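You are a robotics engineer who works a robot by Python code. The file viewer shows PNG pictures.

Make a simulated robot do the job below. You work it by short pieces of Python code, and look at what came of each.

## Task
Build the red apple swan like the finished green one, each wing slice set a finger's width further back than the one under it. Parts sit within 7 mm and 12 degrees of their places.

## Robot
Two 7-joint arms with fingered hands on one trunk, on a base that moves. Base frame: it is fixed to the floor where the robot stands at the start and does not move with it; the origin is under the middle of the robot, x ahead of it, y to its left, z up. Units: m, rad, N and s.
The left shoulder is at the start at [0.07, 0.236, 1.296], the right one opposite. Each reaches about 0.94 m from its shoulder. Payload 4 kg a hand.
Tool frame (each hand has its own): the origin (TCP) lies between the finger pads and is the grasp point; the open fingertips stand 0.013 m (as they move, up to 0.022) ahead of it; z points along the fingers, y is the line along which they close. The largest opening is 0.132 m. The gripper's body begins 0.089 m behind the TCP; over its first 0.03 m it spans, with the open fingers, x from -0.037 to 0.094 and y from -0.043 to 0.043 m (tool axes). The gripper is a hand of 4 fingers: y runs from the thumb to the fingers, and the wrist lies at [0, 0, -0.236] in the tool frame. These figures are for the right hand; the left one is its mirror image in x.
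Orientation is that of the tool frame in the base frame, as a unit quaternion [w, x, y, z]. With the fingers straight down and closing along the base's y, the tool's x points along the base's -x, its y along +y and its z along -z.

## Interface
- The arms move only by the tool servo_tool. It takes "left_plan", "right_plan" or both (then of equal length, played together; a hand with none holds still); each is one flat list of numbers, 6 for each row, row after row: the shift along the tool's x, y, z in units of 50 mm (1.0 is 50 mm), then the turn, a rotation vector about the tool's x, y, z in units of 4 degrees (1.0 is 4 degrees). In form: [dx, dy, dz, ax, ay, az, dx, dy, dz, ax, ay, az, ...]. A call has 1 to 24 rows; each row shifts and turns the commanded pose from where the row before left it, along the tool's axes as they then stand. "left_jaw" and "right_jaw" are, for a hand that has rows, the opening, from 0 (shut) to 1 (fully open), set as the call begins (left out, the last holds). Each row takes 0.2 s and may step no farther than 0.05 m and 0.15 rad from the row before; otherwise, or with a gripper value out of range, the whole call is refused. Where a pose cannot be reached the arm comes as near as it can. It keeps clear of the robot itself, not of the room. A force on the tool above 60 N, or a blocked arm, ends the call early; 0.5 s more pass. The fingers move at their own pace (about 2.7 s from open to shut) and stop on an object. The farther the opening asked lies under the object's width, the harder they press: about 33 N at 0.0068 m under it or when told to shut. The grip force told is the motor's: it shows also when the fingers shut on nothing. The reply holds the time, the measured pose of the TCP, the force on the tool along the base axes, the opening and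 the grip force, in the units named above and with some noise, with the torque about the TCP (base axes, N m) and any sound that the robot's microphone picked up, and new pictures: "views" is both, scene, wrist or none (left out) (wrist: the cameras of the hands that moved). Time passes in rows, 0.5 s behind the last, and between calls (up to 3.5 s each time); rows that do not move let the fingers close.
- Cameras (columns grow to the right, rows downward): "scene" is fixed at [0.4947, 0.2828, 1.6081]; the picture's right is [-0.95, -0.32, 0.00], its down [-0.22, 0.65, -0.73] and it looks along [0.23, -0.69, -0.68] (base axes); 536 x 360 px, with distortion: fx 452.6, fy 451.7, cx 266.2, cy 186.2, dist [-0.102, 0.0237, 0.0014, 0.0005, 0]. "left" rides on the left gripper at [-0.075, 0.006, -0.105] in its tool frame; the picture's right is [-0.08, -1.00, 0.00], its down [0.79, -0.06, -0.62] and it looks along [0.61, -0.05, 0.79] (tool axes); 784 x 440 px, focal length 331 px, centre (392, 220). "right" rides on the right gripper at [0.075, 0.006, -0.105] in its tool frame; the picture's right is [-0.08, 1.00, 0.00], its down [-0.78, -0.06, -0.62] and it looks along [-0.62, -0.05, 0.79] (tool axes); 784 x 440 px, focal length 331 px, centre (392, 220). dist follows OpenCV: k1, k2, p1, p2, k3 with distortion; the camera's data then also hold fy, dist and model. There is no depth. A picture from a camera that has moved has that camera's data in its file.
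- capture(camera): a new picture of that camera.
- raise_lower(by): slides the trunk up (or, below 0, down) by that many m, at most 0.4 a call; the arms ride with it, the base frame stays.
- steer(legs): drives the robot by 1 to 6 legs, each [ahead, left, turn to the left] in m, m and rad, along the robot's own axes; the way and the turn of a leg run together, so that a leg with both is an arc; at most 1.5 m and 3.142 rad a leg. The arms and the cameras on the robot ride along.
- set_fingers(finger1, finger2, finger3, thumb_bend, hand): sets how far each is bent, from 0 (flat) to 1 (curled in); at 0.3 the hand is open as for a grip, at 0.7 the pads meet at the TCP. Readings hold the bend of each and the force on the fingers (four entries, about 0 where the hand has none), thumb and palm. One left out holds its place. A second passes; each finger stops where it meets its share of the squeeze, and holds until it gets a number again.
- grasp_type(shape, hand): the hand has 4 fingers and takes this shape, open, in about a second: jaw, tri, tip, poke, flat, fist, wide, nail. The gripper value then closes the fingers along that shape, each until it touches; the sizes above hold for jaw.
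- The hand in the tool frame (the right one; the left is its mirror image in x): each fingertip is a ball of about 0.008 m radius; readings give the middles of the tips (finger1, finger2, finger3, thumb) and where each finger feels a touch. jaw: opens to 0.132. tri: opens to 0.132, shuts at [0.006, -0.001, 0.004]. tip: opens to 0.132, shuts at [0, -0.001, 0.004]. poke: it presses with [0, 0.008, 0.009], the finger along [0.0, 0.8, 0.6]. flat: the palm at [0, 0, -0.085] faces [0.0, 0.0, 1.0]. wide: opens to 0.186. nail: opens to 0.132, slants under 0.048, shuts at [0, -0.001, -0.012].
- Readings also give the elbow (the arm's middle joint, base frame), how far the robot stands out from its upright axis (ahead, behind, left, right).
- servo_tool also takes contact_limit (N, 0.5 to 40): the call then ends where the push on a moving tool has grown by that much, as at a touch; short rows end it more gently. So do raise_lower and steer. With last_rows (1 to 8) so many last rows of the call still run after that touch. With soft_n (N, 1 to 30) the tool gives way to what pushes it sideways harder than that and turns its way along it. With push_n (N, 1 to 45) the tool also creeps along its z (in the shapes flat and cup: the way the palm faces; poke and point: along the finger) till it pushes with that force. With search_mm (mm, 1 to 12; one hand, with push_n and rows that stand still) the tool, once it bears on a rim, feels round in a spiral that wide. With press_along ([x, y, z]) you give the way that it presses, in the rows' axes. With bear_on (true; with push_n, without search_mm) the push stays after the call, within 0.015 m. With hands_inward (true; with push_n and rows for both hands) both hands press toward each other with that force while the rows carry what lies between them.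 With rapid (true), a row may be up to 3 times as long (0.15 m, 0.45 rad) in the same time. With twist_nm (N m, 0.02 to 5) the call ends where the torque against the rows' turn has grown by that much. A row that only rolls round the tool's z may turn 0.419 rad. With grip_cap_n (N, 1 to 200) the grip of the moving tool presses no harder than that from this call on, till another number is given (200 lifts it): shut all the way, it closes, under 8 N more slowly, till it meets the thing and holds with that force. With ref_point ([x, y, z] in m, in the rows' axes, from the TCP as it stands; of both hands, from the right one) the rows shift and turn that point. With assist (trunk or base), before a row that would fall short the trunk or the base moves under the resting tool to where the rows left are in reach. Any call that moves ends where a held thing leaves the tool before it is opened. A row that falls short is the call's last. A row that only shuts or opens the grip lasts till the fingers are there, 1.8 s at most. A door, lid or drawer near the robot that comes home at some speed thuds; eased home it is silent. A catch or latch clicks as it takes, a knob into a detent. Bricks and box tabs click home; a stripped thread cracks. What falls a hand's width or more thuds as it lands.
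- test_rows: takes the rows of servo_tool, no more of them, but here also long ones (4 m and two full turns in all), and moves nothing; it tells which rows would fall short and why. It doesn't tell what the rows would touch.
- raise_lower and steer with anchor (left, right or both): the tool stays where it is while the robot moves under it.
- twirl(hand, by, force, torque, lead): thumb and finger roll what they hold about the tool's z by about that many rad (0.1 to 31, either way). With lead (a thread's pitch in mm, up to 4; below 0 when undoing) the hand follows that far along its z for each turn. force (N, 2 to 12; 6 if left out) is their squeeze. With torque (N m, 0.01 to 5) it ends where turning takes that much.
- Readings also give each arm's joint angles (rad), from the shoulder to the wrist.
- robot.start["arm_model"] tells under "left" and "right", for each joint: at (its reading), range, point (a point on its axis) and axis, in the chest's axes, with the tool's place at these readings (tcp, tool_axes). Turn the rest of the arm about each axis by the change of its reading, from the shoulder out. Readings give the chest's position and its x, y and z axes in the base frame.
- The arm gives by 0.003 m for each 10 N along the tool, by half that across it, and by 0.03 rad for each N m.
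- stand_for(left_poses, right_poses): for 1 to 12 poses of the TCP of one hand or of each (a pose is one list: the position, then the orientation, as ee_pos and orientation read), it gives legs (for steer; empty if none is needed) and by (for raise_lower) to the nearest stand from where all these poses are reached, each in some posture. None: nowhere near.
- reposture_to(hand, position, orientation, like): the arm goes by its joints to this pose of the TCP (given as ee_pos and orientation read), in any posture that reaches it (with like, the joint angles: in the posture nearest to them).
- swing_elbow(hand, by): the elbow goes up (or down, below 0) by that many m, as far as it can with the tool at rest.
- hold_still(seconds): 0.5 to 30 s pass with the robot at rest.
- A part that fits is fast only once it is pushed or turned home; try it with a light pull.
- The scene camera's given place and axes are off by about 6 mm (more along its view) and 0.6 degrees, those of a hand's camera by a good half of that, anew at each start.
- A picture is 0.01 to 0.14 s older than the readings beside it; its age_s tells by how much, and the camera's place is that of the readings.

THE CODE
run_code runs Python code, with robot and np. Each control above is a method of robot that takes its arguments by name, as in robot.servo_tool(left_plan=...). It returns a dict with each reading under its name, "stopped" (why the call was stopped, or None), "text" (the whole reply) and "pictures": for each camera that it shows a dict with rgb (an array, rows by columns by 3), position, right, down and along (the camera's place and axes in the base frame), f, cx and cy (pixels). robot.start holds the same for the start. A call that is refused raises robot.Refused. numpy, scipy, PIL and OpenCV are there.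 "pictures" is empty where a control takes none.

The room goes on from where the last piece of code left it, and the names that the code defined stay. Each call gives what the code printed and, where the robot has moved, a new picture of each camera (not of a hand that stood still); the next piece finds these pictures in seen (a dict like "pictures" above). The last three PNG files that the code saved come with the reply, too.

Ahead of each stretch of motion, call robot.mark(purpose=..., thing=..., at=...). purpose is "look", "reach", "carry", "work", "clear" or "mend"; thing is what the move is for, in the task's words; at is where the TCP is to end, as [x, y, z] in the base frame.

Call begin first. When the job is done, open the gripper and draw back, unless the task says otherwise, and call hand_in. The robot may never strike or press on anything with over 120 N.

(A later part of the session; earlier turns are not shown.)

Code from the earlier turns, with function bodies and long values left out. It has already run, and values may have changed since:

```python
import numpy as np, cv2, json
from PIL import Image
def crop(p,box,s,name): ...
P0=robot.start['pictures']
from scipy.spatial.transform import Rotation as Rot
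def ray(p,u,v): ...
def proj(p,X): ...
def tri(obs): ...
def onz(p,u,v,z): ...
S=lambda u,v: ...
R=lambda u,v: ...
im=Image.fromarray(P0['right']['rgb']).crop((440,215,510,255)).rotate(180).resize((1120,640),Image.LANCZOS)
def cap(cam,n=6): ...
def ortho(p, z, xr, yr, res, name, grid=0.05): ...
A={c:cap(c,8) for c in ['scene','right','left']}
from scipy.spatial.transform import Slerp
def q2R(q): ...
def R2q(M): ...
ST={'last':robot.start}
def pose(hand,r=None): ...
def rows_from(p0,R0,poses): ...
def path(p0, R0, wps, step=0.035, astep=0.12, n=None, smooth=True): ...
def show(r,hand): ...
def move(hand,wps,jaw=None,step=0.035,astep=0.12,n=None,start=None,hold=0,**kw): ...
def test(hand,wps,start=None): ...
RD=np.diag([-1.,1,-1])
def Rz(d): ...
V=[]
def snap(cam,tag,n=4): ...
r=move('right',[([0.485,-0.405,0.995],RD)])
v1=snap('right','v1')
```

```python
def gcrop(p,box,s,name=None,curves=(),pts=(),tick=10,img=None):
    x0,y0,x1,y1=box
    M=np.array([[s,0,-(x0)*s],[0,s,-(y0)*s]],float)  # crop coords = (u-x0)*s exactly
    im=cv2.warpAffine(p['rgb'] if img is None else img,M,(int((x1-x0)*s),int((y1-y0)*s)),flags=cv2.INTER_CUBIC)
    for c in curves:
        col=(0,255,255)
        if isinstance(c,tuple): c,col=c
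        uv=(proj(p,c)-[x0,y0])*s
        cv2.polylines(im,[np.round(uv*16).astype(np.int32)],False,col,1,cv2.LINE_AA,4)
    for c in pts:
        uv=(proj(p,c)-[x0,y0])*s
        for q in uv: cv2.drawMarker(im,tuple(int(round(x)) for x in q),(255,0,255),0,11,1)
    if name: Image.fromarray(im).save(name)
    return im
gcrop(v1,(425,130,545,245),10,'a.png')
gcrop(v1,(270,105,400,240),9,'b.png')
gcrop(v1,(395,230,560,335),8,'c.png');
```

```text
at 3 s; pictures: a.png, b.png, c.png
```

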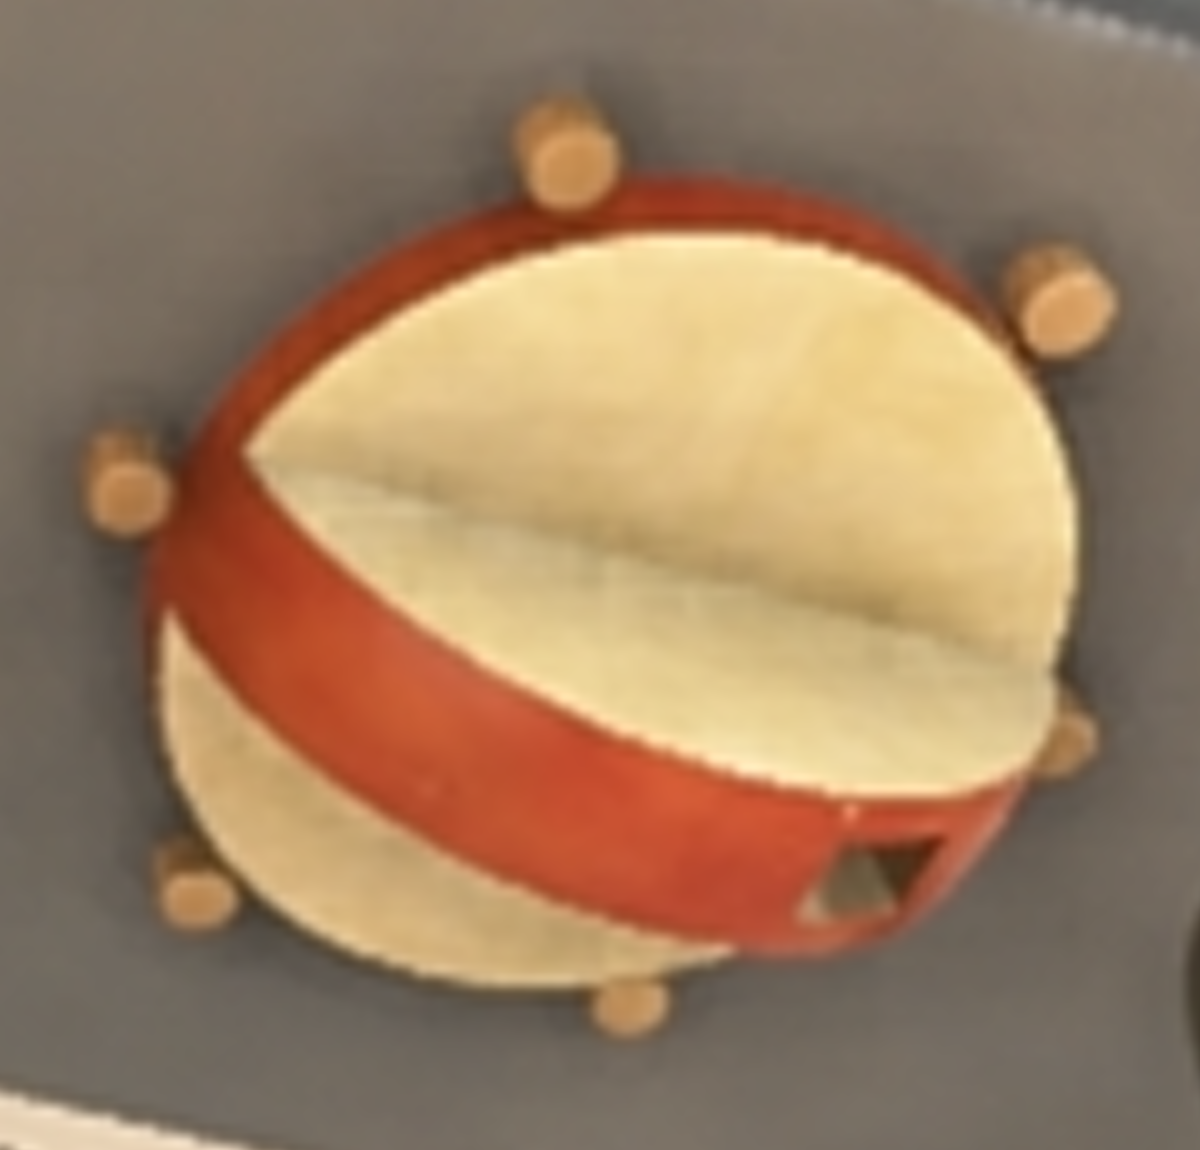

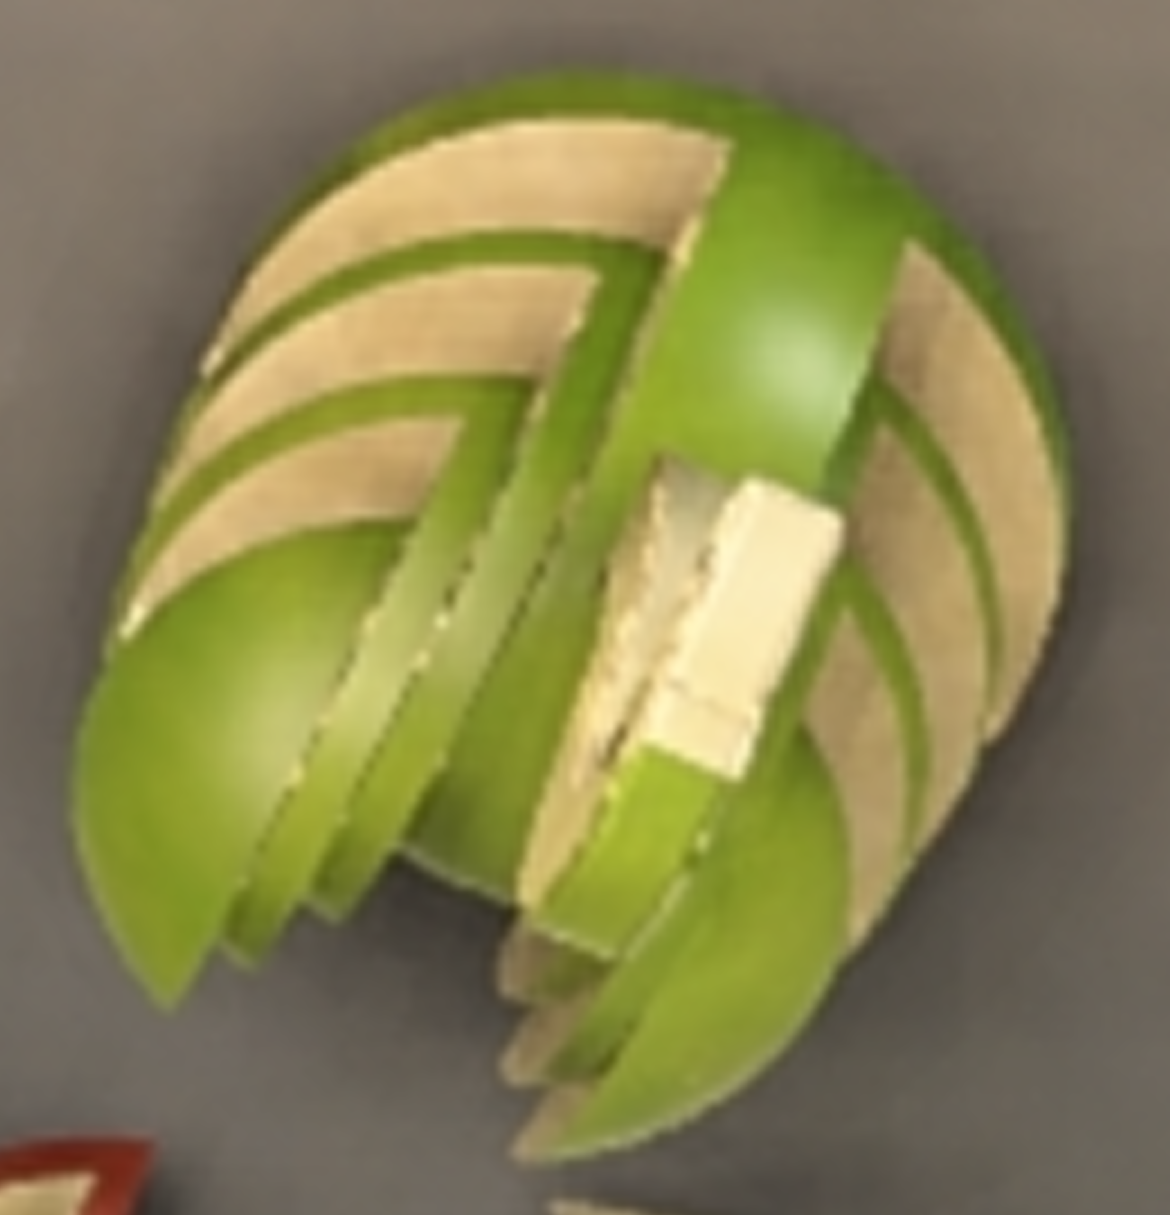

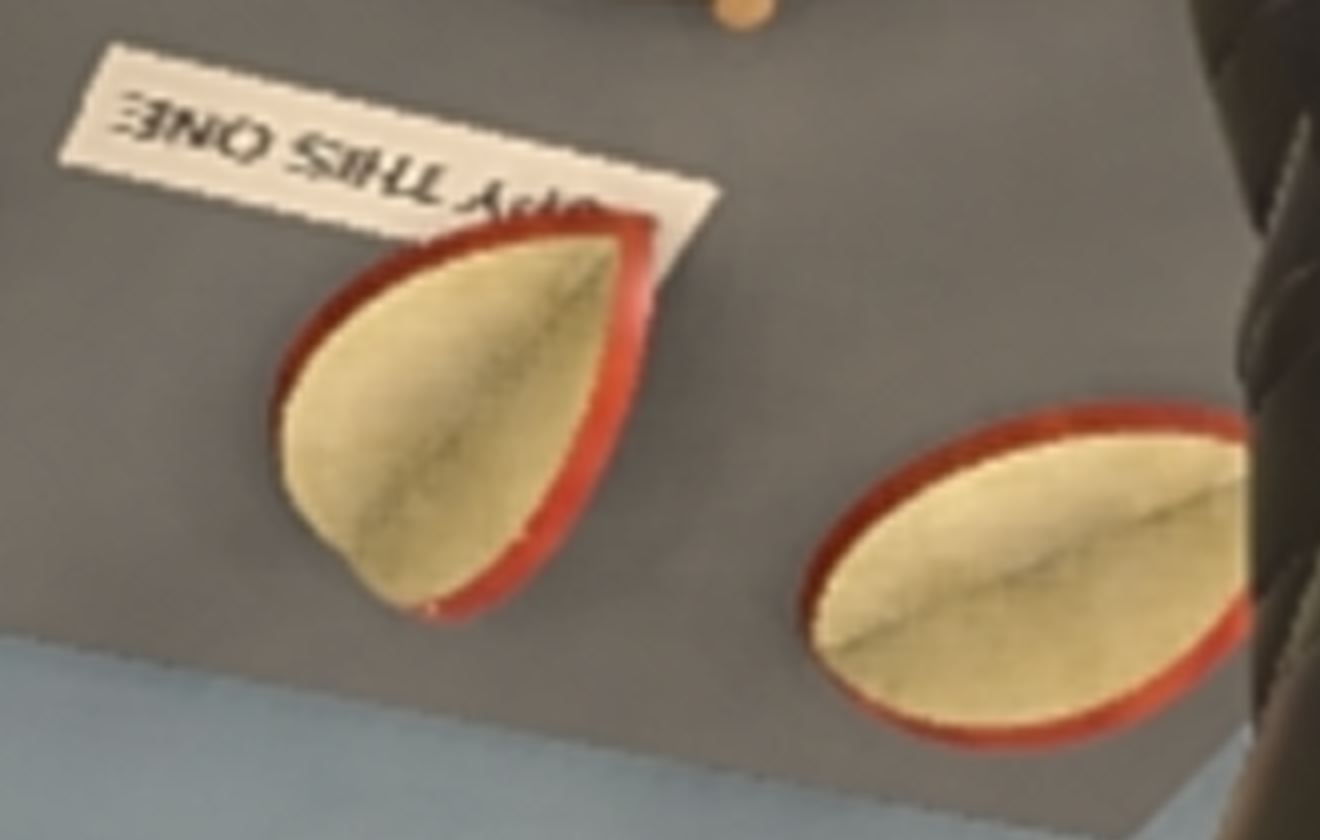

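```python
from scipy.optimize import least_squares
from scipy.ndimage import map_coordinates, gaussian_filter
v0=A['right']; sc0=A['scene']
def plane_curve(abc,apex,ang,n=41):
    # rim of the face that starts on the line (y,z)=apex and runs in direction ang (rad from +y toward +z)
    a,b,c=abc; y0,z0=apex; dy,dz=np.cos(ang),np.sin(ang)
    Aq=(dy/b)**2+(dz/c)**2; Bq=(y0*dy/b**2+z0*dz/c**2); Cq=(y0/b)**2+(z0/c)**2-1
    s0=-Bq/Aq; k=Bq*Bq/Aq-Cq; rs=np.sqrt(k/Aq); rx=a*np.sqrt(k)
    tm=np.arccos(np.clip(-s0/rs,-1,1)); t=np.linspace(-tm,tm,n)
    s=s0+rs*np.cos(t)
    return np.stack([rx*np.sin(t),y0+s*dy,z0+s*dz],1)
def body_curves(q,n=200):
    cx,cy,cz,yaw,a,b,c,y0,z0,af,aw=q
    out=[]
    for sg in (1,-1):
        for ang in (af,np.pi/2+aw):
            C=plane_curve((a,b,c),(y0,z0),ang,n)*[1,sg,1]
            out.append(C@Rz(np.degrees(yaw)).T+[cx,cy,cz])
    return out
def d2c(uv,C):
    a=C[:-1];d=C[1:]-a
    t=np.clip(((uv-a)*d).sum(1)/(d*d).sum(1),0,1); e=uv-(a+t[:,None]*d); i=np.argmin((e*e).sum(1))
    return np.sign(d[i,0]*e[i,1]-d[i,1]*e[i,0])*np.linalg.norm(e[i])
def cl(box,s,pts): return [np.array([box[0]+u/s,box[1]+v/s]) for u,v in pts]
obs=[]
b=(425,130)
for k,pts in enumerate([[(400,315),(550,250),(700,232),(850,255),(1000,345),(1075,500),(245,452),(1058,672)],[(330,555),(480,665),(640,740),(800,790),(900,795),(1020,765),(245,452),(1058,672)],[(160,700),(230,870),(350,955),(500,988),(650,975),(170,608)],[(170,608),(280,745),(420,838),(570,905),(735,948)]]):
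    obs+=[(v1,k,u) for u in cl(b,10,pts)]
b=(270-.4,85-.4)
for k,pts in enumerate([[(1058,527),(1130,473),(1190,462),(1260,487),(1297,550)],[(1058,527),(1120,578),(1200,613),(1260,620)],[(1030,600),(1080,665),(1140,682)],[(1033,572),(1100,630),(1190,664)]]):
    obs+=[(v0,k,u) for u in cl(b,5,pts)]
def res(q):
    Cs=body_curves(q)
    return [d2c(u,proj(p,Cs[k])) for p,k,u in obs]+[(q[2]-0.832)*200]
q0=[0.585,-0.325,0.832,np.radians(69),0.043,0.043,0.045,0.009,0.012,0,0]
s=least_squares(res,q0,x_scale=[1e-3]*3+[1e-2]+[1e-3]*5+[1e-2]*2); qb=s.x
print(qb,np.degrees(qb[[3,9,10]]),np.std(s.fun))
gcrop(v1,(425,130,545,245),8,'a.png',body_curves(qb))
gcrop(v0,(465,160,545,235),12,'b.png',body_curves(qb))
gcrop(sc0,(285,228,345,282),16,'c.png',body_curves(qb));
```

```text
[ 0.5868 -0.322   0.831   1.2017  0.0434  0.0432  0.0417  0.009   0.0078
 -0.0079  0.0014] [68.8535 -0.453   0.0786] 0.5278197564435344
at 3 s; pictures: a.png, b.png, c.png
```

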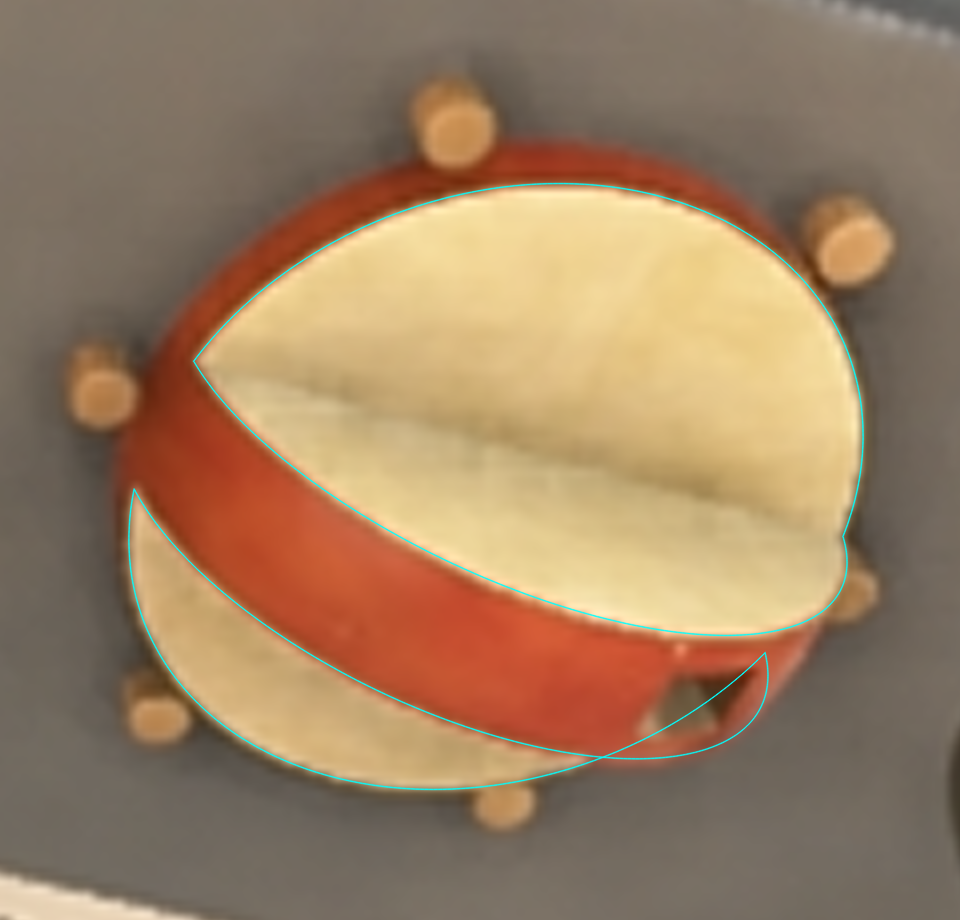

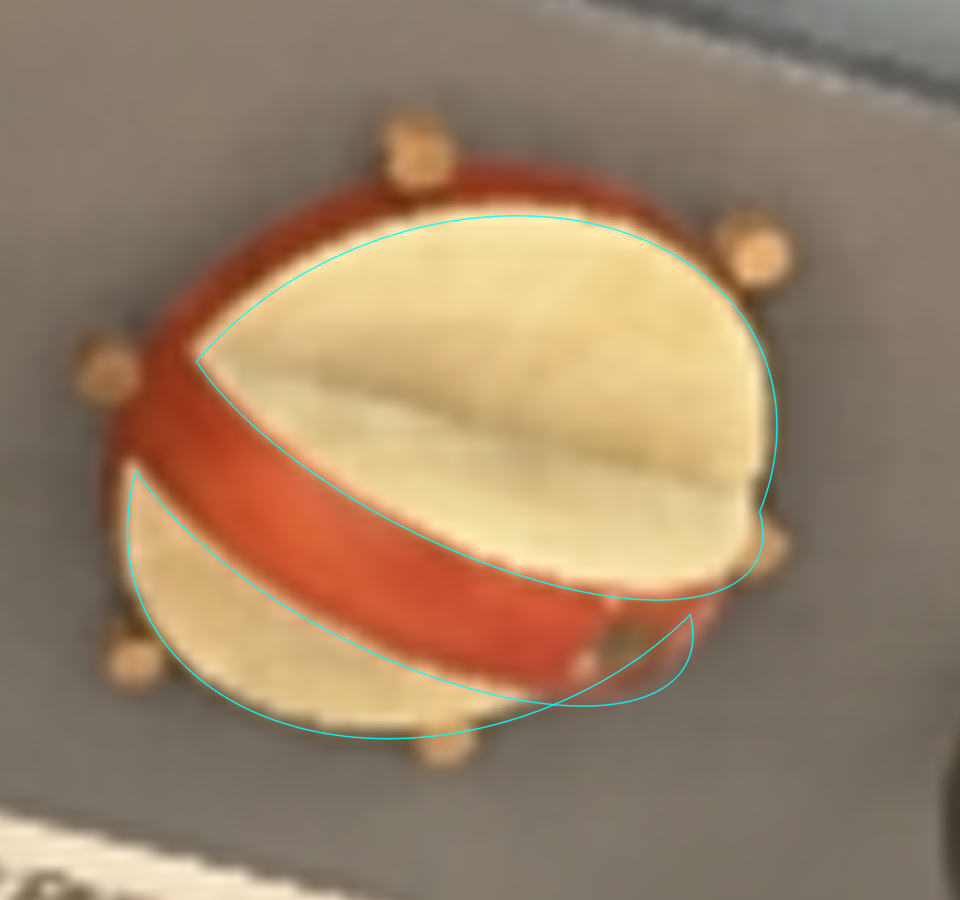

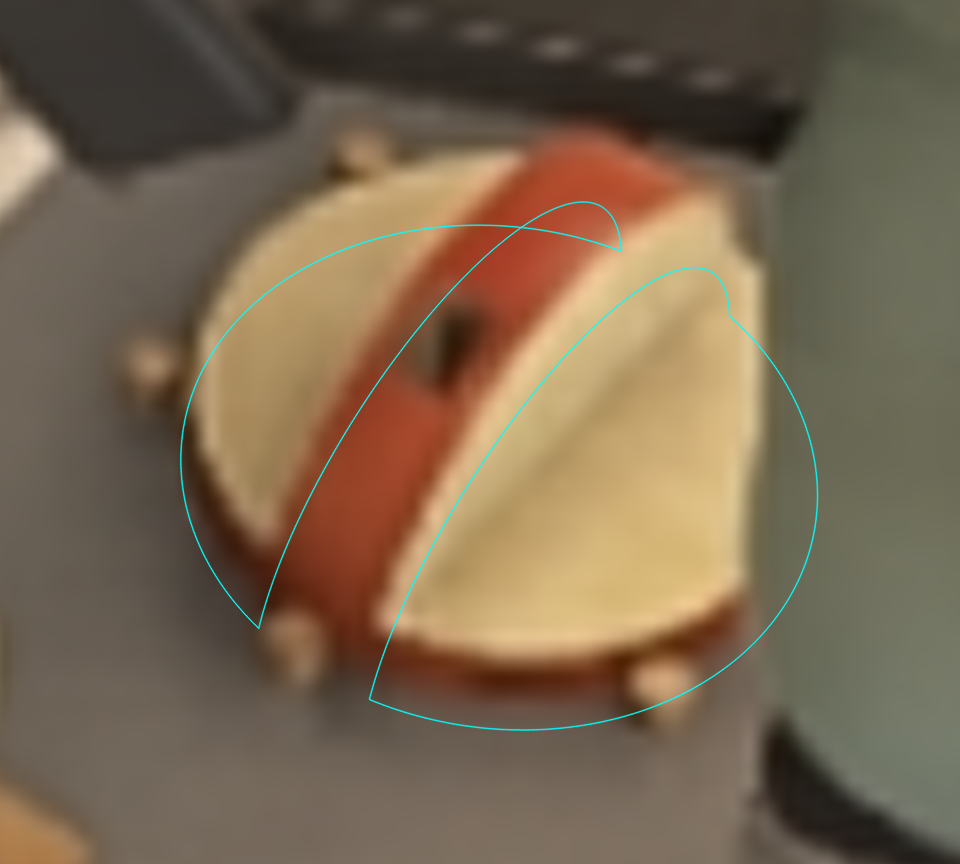

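```python
G=dict(a=0.0432,b=0.0432,c=0.042,y0=0.009,z0=0.008,t=0.006,tz=0.006)
BIG=1.0
def boxes(kind,G):
    y0,z0,t,tz=G['y0'],G['z0'],G['t'],G['tz']
    if kind=='B': return [(-y0,y0,0,BIG),(-BIG,BIG,0,z0)]
    k='LMS'.index(kind); y=y0+k*t; z=z0+k*tz
    if k==2: return [(y,BIG,z,BIG)]
    return [(y,y+t,z,BIG),(y,BIG,z,z+tz)]
def edges(kind,G,n=31):
    abc=(G['a'],G['b'],G['c']); y0,z0,t,tz=G['y0'],G['z0'],G['t'],G['tz']; out=[]
    if kind=='B':
        for sg in (1,-1):
            for ang in (0,np.pi/2): out.append(plane_curve(abc,(y0,z0),ang,n)*[1,sg,1])
        return out
    k='LMS'.index(kind)
    for j in ([k,k+1] if k<2 else [k]):
        for ang in (0,np.pi/2): out.append(plane_curve(abc,(y0+j*t,z0+j*tz),ang,n))
    e=out[0]; out.append(np.linspace(e[0],e[-1],n))
    return out
def hit(kind,G,T,o,d):
    # first hit distance of rays (o,d Nx3) with part at pose T=(R,p)
    Rm,p=T; o=(o-p)@Rm; d=d@Rm; s=np.array([G['a'],G['b'],G['c']])
    oo=o/s; dd=d/s; Aq=(dd*dd).sum(-1); Bq=(oo*dd).sum(-1); Cq=(oo*oo).sum(-1)-1; D=Bq*Bq-Aq*Cq
    ok=D>0; sq=np.sqrt(np.maximum(D,0)); e0=(-Bq-sq)/Aq; e1=(-Bq+sq)/Aq
    best=np.full(len(d),np.inf)
    for (ya,yb,za,zb) in boxes(kind,G):
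        t0,t1=e0.copy(),e1.copy()
        for ax,lo,hi in ((1,ya,yb),(2,za,zb)):
            da=np.where(np.abs(d[:,ax])<1e-9,1e-9,d[:,ax]); u=(lo-o[...,ax])/da; v=(hi-o[...,ax])/da
            t0=np.maximum(t0,np.minimum(u,v)); t1=np.minimum(t1,np.maximum(u,v))
        best=np.where(ok&(t1>t0+2e-4),np.minimum(best,t0),best)
    return best
def lying(kind,x,y,out_deg,G,zb):
    # slice with its apex-line middle at (x,y), outward direction out_deg
    k='LMS'.index(kind); Rm=Rz(out_deg-90)
    return Rm,np.array([x,y,zb])-Rm@np.array([0,G['y0']+k*G['t'],G['z0']+k*G['tz']])
def wing(Tb,side,back,dy=0,dz=0):
    Rb,pb=Tb; Rm=Rb if side>0 else Rb@Rz(180)
    return Rm,pb+Rb@np.array([-back,side*dy,dz])
def W(T,C): return C@T[0].T+T[1]
def vis(p,X,parts,G):
    o=np.array(p['position']); d=X-o; L=np.linalg.norm(d,axis=1); d=d/L[:,None]; m=np.ones(len(X),bool)
    for kind,T in parts: m&=hit(kind,G,T,o,d)>L-7e-4
    return m
def viscurves(p,parts,G,n=81,which=None):
    out=[]
    for i,(kind,T) in enumerate(parts):
        if which is not None and i not in which: continue
        for C in edges(kind,G,n):
            X=W(T,C); m=vis(p,X,parts,G); idx=np.where(m)[0]
            for seg in np.split(idx,np.where(np.diff(idx)>1)[0]+1):
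                if len(seg)>1: out.append(X[seg])
    return out
ZB=0.831
b1=(220-.375,60-.375)
def pz(p,b,s,u,v,z): return onz(p,b[0]+u/s,b[1]+v/s,z)
init={}
def from_tips(kind,t1,t2,outhint):
    c=(t1+t2)/2; d=t2-t1; a=np.degrees(np.arctan2(d[1],d[0]))+90
    if np.cos(np.radians(a-outhint))<0:a+=180
    a=(a+180)%360-180
    print(kind,c,round(a,1),'len',np.linalg.norm(d)); return [c[0],c[1],a]
b0=(270-.4,85-.4)
init['S1']=from_tips('S',pz(v1,b1,4,447,716,ZB),pz(v1,b1,4,680,762,ZB),-19)
init['S2']=from_tips('S',pz(v0,b0,5,280,293,ZB),pz(v0,b0,5,455,422,ZB),-45)
init['L2']=[0.712,-0.336,-110]; init['L1']=[0.752,-0.252,-140]; init['M1']=[0.655,-0.542,-118]; init['M2']=[0.625,-0.587,-118]
Tb=(Rz(68.85),np.array([0.5868,-0.322,ZB]))
g1=pz(v1,(270,105),9,735,142,ZB+.008); g2=pz(v1,(270,105),9,907,238,ZB+.008); print(g1,g2,np.linalg.norm(g1-g2))
hd=np.degrees(np.arctan2(*(g1-g2)[1::-1]))-90; print(hd)
Tg=(Rz(hd),np.r_[((g1+g2)/2)[:2],ZB]-Rz(hd)@np.array([0.0415,0,0]))
print(Tg[1])
parts=[('B',Tb),('B',Tg)]+[(k,wing(Tg,s,0.012*(i+1))) for s in (1,-1) for i,k in enumerate('LMS')]+[(n[0],lying(n[0],*init[n],G,ZB)) for n in init]
gcrop(v1,(140,70,560,330),3.7,'a.png',viscurves(v1,parts,G))
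gcrop(v0,(310,130,560,295),6,'b.png',viscurves(v0,parts,G));
```

```text
S [ 0.648  -0.4502  0.831 ] -19.6 len 0.06501696296186914
S [ 0.4928 -0.5651  0.831 ] -45.7 len 0.06414355712137461
[ 0.5063 -0.438   0.839 ] [ 0.5165 -0.4236  0.839 ] 0.017674018575562254
-215.38691946005366
[ 0.5452 -0.4549  0.831 ]
at 3 s; pictures: a.png, b.png
```

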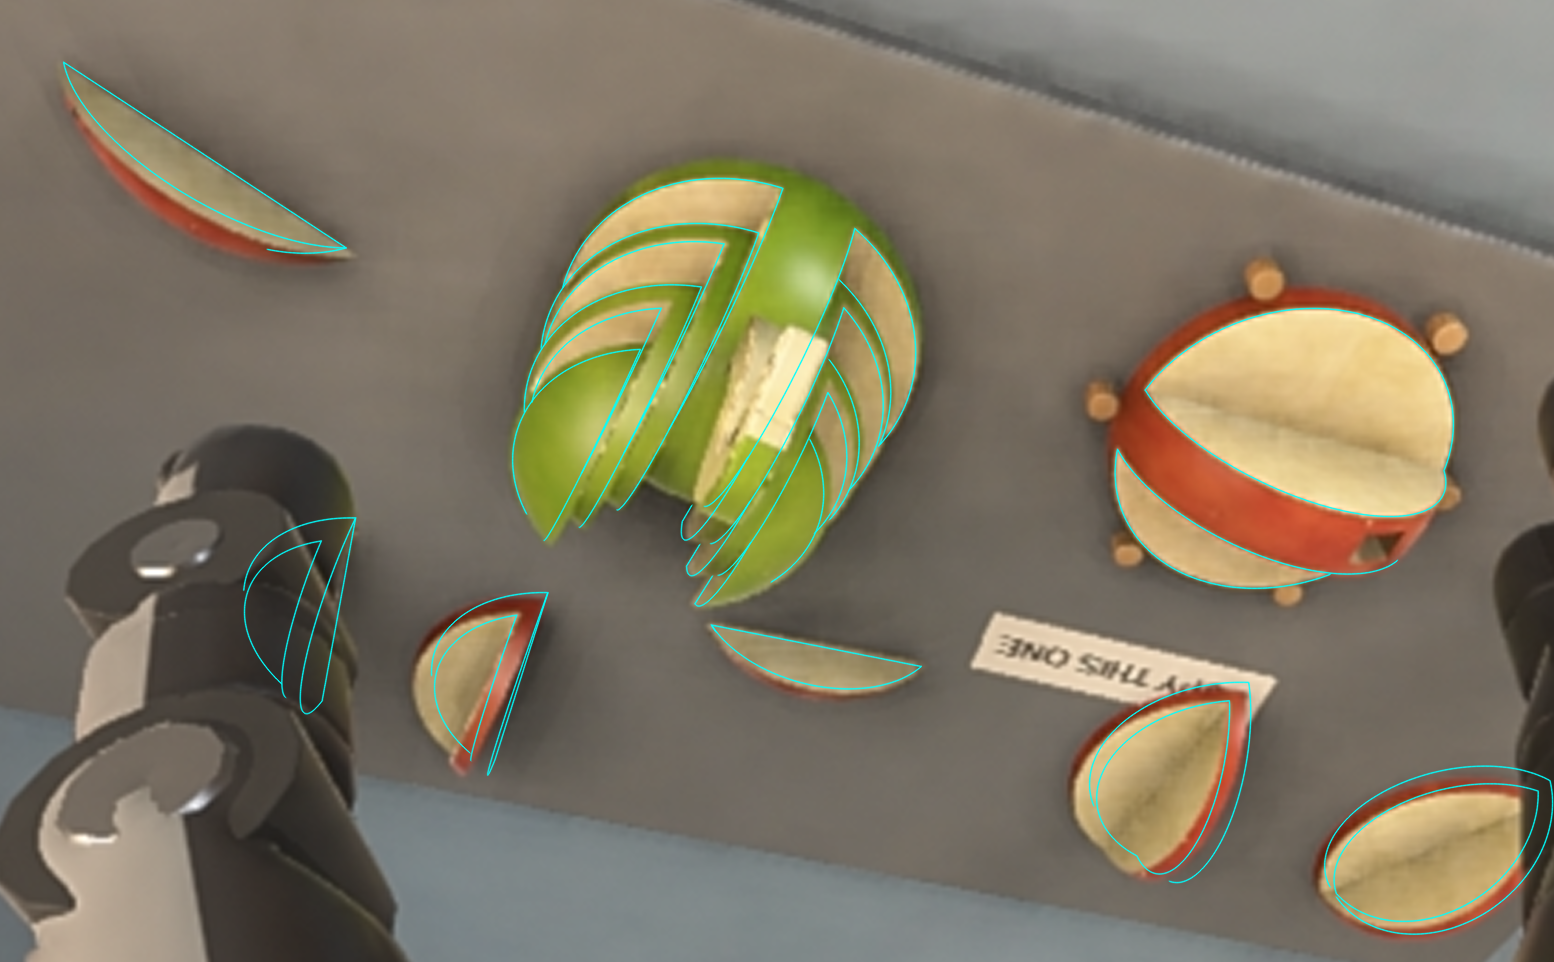

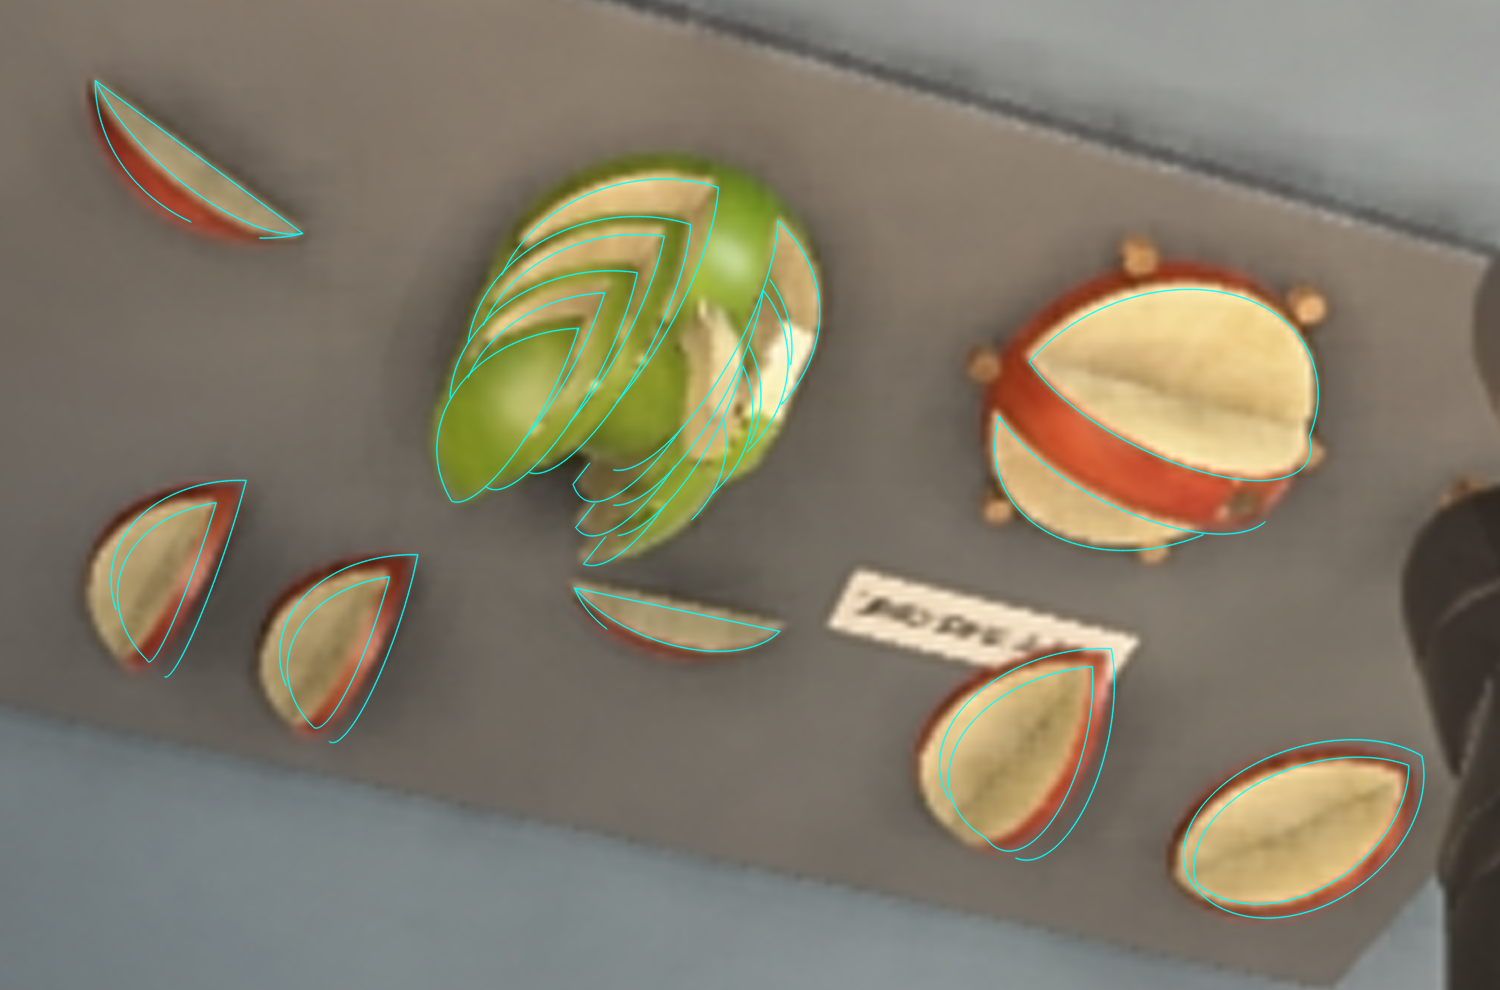

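```python
CAL={'right':np.zeros(6),'left':np.zeros(6),'scene':np.zeros(6)}
def corr(p,c=None,e=None):
    c=CAL[p['cam']] if c is None else c
    if e is not None: c=c+e
    M=np.stack([p['right'],p['down'],p['along']],1); U,_,Vt=np.linalg.svd(M); M=U@Vt
    q=dict(p); M2=M@Rot.from_rotvec(c[3:]).as_matrix()
    q['position']=np.array(p['position'])+M@c[:3]; q['right'],q['down'],q['along']=M2.T
    return q
def feat(p):
    if 'lab' not in p:
        lab=cv2.cvtColor(p['rgb'].astype(np.float32)/255,cv2.COLOR_RGB2Lab); p['lab']=lab
    return p['lab']
def measure(p,q,X,X2,rng,minsat=22):
    # X samples, X2 next point along edge. returns idx, image point, normal
    lab=feat(p); uv=proj(q,X); t=proj(q,X2)-uv; t/=np.linalg.norm(t,axis=1)[:,None]+1e-12; nn=np.stack([-t[:,1],t[:,0]],1)
    s=np.arange(-rng-1.5,rng+1.51,0.25); H,Wd=lab.shape[:2]
    prof=0
    for o in (-0.8,0,0.8):
        pts=uv[:,None]+s[None,:,None]*nn[:,None]+o*t[:,None]
        prof=prof+np.stack([map_coordinates(lab[...,k],[pts[...,1],pts[...,0]],order=1,mode='nearest') for k in range(3)],-1)/3
    w=np.array([0.8,1.2,0.8])
    g=np.linalg.norm((prof[:,6:]-prof[:,:-6])*w,axis=2); sg=s[3:-3]
    sc=g*np.exp(-0.5*(sg/(rng*0.9))**2); i=np.clip(np.argmax(sc,1),1,len(sg)-2); r=np.arange(len(X))
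    for _ in range(3): i=np.clip(i+(g[r,i+1]>g[r,i])*1-((g[r,i-1]>g[r,i])&(g[r,i+1]<=g[r,i]))*1,1,len(sg)-2)
    a,b,c=g[r,i-1],g[r,i],g[r,i+1]; off=sg[i]+0.25*np.clip(0.5*(a-c)/(a-2*b+c-1e-9),-1,1)
    ia=np.clip(i+3-6,0,len(s)-1); ib=np.clip(i+3+6,0,len(s)-1)
    sat=np.maximum(np.hypot(prof[r,ia,1],prof[r,ia,2]),np.hypot(prof[r,ib,1],prof[r,ib,2]))
    ok=(b>7)&(sat>minsat)&(np.abs(off)<rng)&(uv[:,0]>3)&(uv[:,0]<Wd-4)&(uv[:,1]>3)&(uv[:,1]<H-4)
    if p.get('mask') is not None:
        ok&=~p['mask'][np.clip(uv[:,1].astype(int),0,H-1),np.clip(uv[:,0].astype(int),0,Wd-1)]
    return ok,uv+off[:,None]*nn,nn
def fit(model,x0,sig,views,rngs=(5,3,2,1.5),cams=(),vsig=(3e-4,1e-3),n=31,verbose=True,csig=None):
    # model(dict,view)->(G,parts{name:(kind,T)}); x0 dict; sig dict of prior sigmas for free keys
    keys=list(sig); x=dict(x0); nk=len(keys); z=np.zeros(nk+6*len(cams)+(6*len(views) if vsig else 0))
    cs={'scene':[.006,.006,.009,.01,.01,.01],'right':[.003,.003,.004,.006,.006,.006],'left':[.003,.003,.004,.006,.006,.006]}
    if csig: cs.update(csig)
    scale=np.r_[[sig[k] for k in keys],np.ravel([cs[c] for c in cams]),np.tile([vsig[0]]*3+[vsig[1]]*3,len(views)) if vsig else []]
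    for i,c in enumerate(cams): z[nk+6*i:nk+6*i+6]=CAL[c]/cs[c]
    def unpack(z):
        y=z*scale; x=dict(x0)
        for i,k in enumerate(keys): x[k]=x0[k]+y[i]
        cal=dict(CAL)
        for i,c in enumerate(cams): cal[c]=y[nk+6*i:nk+6*i+6]
        o=nk+6*len(cams)
        qs=[corr(p,cal[p['cam']],y[o+6*j:o+6*j+6] if vsig else None) for j,p in enumerate(views)]
        return x,cal,qs
    for rng in rngs:
        x,cal,qs=unpack(z); M=[]
        for j,(p,q) in enumerate(zip(views,qs)):
            Gx,parts=model(x,p); pl=list(parts.values()); m={}
            for name,(kind,T) in parts.items():
                if name.startswith('_') or name in p.get('skip',()): continue
                E=edges(kind,Gx,n); X=W(T,np.concatenate([e[1:-1] for e in E])); X2=W(T,np.concatenate([e[2:] for e in E]))
                if ((X-q['position'])@q['along']).min()<0.02: continue
                ok,uv,nn=measure(p,q,X,X2,rng); ok&=vis(q,X,pl,Gx)
                if ok.sum(): m[name]=(ok,uv[ok],nn[ok])
            M.append(m)
        def res(z,split=False):
            x,cal,qs=unpack(z); out=[]; info=[]; cache={}
            for p,q,m in zip(views,qs,M):
                Gx,parts=model(x,p)
                for name,(ok,uv,nn) in m.items():
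                    kind,T=parts[name]
                    if kind not in cache: cache[kind]=np.concatenate([e[1:-1] for e in edges(kind,Gx,n)])
                    e=((proj(q,W(T,cache[kind][ok]))-uv)*nn).sum(1); info.append((p['tag'],p['cam'],name,len(e),round(float(np.median(np.abs(e))),2)))
                    e=e/0.5; out.append(np.sign(e)*np.sqrt(np.log1p(e*e))*0.7)
            if split: return info
            return np.concatenate(out+[z])
        s=least_squares(res,z,diff_step=None,max_nfev=12); z=s.x
    x,cal,qs=unpack(z)
    sd=np.sqrt(np.diag(np.linalg.inv(s.jac.T@s.jac)))*scale
    if verbose:
        print(', '.join('%s=%.4f(%.4f)'%(k,x[k],sd[i]) for i,k in enumerate(keys)))
        for i,c in enumerate(cams): print(c,cal[c],sd[nk+6*i:nk+6*i+6])
        if verbose>1: print(res(z,True))
    return x,cal,qs
GK=['a','b','c','y0','z0','t','tz']
def model0(x,p):
    Gx={k:x[k] for k in GK}; zb=x['zb']
    Tb=(Rz(x['Ba']),np.array([x['Bx'],x['By'],zb+x['dzb']])); Tg=(Rz(x['Ga']),np.array([x['Gx'],x['Gy'],zb+x['dzb']]))
    parts={'B':('B',Tb),'G':('B',Tg)}
    for s in (1,-1):
        for i,k in enumerate('LMS'): parts['g%s%d'%(k,s)]=(k,wing(Tg,s,x['step']*(i+1)))
    for nme in ['L1','L2','M1','M2','S1','S2']: parts[nme]=(nme[0],lying(nme[0],x[nme+'x'],x[nme+'y'],x[nme+'a'],Gx,zb))
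    return Gx,parts
X0=dict(G,zb=0.831,dzb=0,Bx=0.5868,By=-0.322,Ba=68.85,Gx=0.5452,Gy=-0.4549,Ga=144.6,step=0.012)
init['L2']=[0.711,-0.341,-111];init['L1']=[0.753,-0.256,-140];init['M1']=[0.655,-0.547,-119];init['M2']=[0.625,-0.592,-119]
for k,v in init.items(): X0[k+'x'],X0[k+'y'],X0[k+'a']=v
def polymask(p,polys):
    m=np.zeros(p['rgb'].shape[:2],np.uint8)
    for q in polys: cv2.fillPoly(m,[np.array(q,np.int32)],1)
    return m>0
jawmask=polymask(v1,[[(140,440),(136,290),(185,182),(240,182),(250,310),(290,440)],[(512,440),(548,290),(540,215),(555,165),(568,105),(650,100),(712,200),(700,440)]])
v0['mask']=v1['mask']=jawmask
sc0['mask']=polymask(sc0,[[(276,222),(290,205),(345,212),(350,100),(536,0),(536,360),(315,360),(332,242),(290,242)]]); sc0['skip']=['G']+['g%s%d'%(k,s) for k in 'LMS' for s in (1,-1)]
sig={k:0.001 for k in GK}; sig.update(zb=0.005,step=0.003)
for k in ['B','G','L1','L2','M1','M2','S1','S2']: sig[k+'x']=sig[k+'y']=0.01; sig[k+'a']=10
import time; t=time.time()
X1,cal,qs=fit(model0,X0,sig,[v0,v1],cams=['right'],rngs=(4,3,2,1.5))
CAL.update(cal)
CAL['scene']=np.array([0,0,0,-0.010,0.001,0.])
X1,cal,qs=fit(model0,X1,sig,[v0,v1,sc0],cams=['right','scene'],rngs=(3,2,1.5),verbose=2); print(time.time()-t)
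Gx,parts=model0(X1,v1); pl=list(parts.values())
gcrop(qs[1],(140,70,560,330),3.7,'a.png',viscurves(qs[1],pl,Gx))
gcrop(qs[2],(215,150,360,305),7,'b.png',viscurves(qs[2],pl,Gx));
```

```text
a=0.0429(0.0002), b=0.0433(0.0001), c=0.0426(0.0005), y0=0.0090(0.0001), z0=0.0084(0.0004), t=0.0053(0.0001), tz=0.0048(0.0001), zb=0.8323(0.0030), step=0.0122(0.0001), Bx=0.5859(0.0025), By=-0.3231(0.0024), Ba=68.9017(0.3848), Gx=0.5452(0.0025), Gy=-0.4547(0.0023), Ga=145.3856(0.2527), L1x=0.7563(0.0027), L1y=-0.2545(0.0026), L1a=-146.0431(0.7598), L2x=0.7121(0.0026), L2y=-0.3423(0.0025), L2a=-118.8392(0.4577), M1x=0.6567(0.0026), M1y=-0.5467(0.0024), M1a=-124.1407(0.3778), M2x=0.6273(0.0026), M2y=-0.5924(0.0024), M2a=-125.5345(0.6019), S1x=0.6476(0.0025), S1y=-0.4497(0.0025), S1a=-18.3105(1.3092), S2x=0.4959(0.0026), S2y=-0.5641(0.0024), S2a=-43.3849(1.3754)
right [-0.0001 -0.001  -0.0003 -0.0067  0.0004 -0.0049] [0.0023 0.0024 0.003  0.002  0.0023 0.0037]
a=0.0430(0.0002), b=0.0434(0.0001), c=0.0431(0.0004), y0=0.0090(0.0001), z0=0.0089(0.0004), t=0.0053(0.0001), tz=0.0047(0.0001), zb=0.8318(0.0029), step=0.0122(0.0001), Bx=0.5867(0.0023), By=-0.3231(0.0023), Ba=68.8961(0.3452), Gx=0.5460(0.0024), Gy=-0.4546(0.0022), Ga=145.3513(0.2200), L1x=0.7576(0.0024), L1y=-0.2545(0.0024), L1a=-146.5208(0.5286), L2x=0.7133(0.0024), L2y=-0.3423(0.0023), L2a=-119.1211(0.4163), M1x=0.6576(0.0025), M1y=-0.5468(0.0023), M1a=-124.1983(0.3604), M2x=0.6283(0.0026), M2y=-0.5924(0.0023), M2a=-125.6073(0.5824), S1x=0.6485(0.0024), S1y=-0.4496(0.0024), S1a=-18.2913(1.2982), S2x=0.4967(0.0025), S2y=-0.5641(0.0023), S2a=-43.5708(1.3653)
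right [ 0.0001 -0.0004  0.0005 -0.0063  0.0003 -0.0042] [0.0022 0.0023 0.0028 0.0019 0.0021 0.0031]
scene [ 0.0022 -0.0015 -0.0043 -0.0079 -0.0029  0.0034] [0.0039 0.0042 0.004  0.004  0.0037 0.0039]
[('start', 'right', 'B', 106, 0.17), ('start', 'right', 'G', 60, 0.22), ('start', 'right', 'gL1', 67, 0.13), ('start', 'right', 'gM1', 70, 0.19), ('start', 'right', 'gS1', 50, 0.21), ('start', 'right', 'gL-1', 27, 0.42), ('start', 'right', 'gM-1', 31, 0.74), ('start', 'right', 'gS-1', 20, 0.33), ('start', 'right', 'L1', 106, 0.1), ('start', 'right', 'L2', 107, 0.08), ('start', 'right', 'M1', 104, 0.1), ('start', 'right', 'M2', 101, 0.13), ('start', 'right', 'S1', 24, 0.08), ('start', 'right', 'S2', 29, 0.1), ('v1', 'right', 'B', 105, 0.15), ('v1', 'right', 'G', 54, 0.17), ('v1', 'right', 'gL1', 72, 0.22), ('v1', 'right', 'gM1', 72, 0.19), ('v1', 'right', 'gS1', 45, 0.13), ('v1', 'right', 'gL-1', 46, 0.18), ('v1', 'right', 'gM-1', 54, 0.18), ('v1', 'right', 'gS-1', 32, 0.18), ('v1', 'right', 'L1', 86, 0.12), ('v1', 'right', 'L2', 103, 0.16), ('v1', 'right', 'M1', 92, 0.16), ('v1', 'right', 'S1', 22, 0.1), ('v1', 'right', 'S2', 23, 0.11), ('start', 'scene', 'B', 56, 0.13), ('start', 'scene', 'L1', 121, 0.25), ('start', 'scene', 'L2', 70, 0.26), ('start', 'scene', 'M1', 49, 0.21), ('start', 'scene', 'M2', 43, 0.24), ('start', 'scene', 'S1', 5, 0.1)]
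44.44706916809082
at 3 s; pictures: a.png, b.png
```

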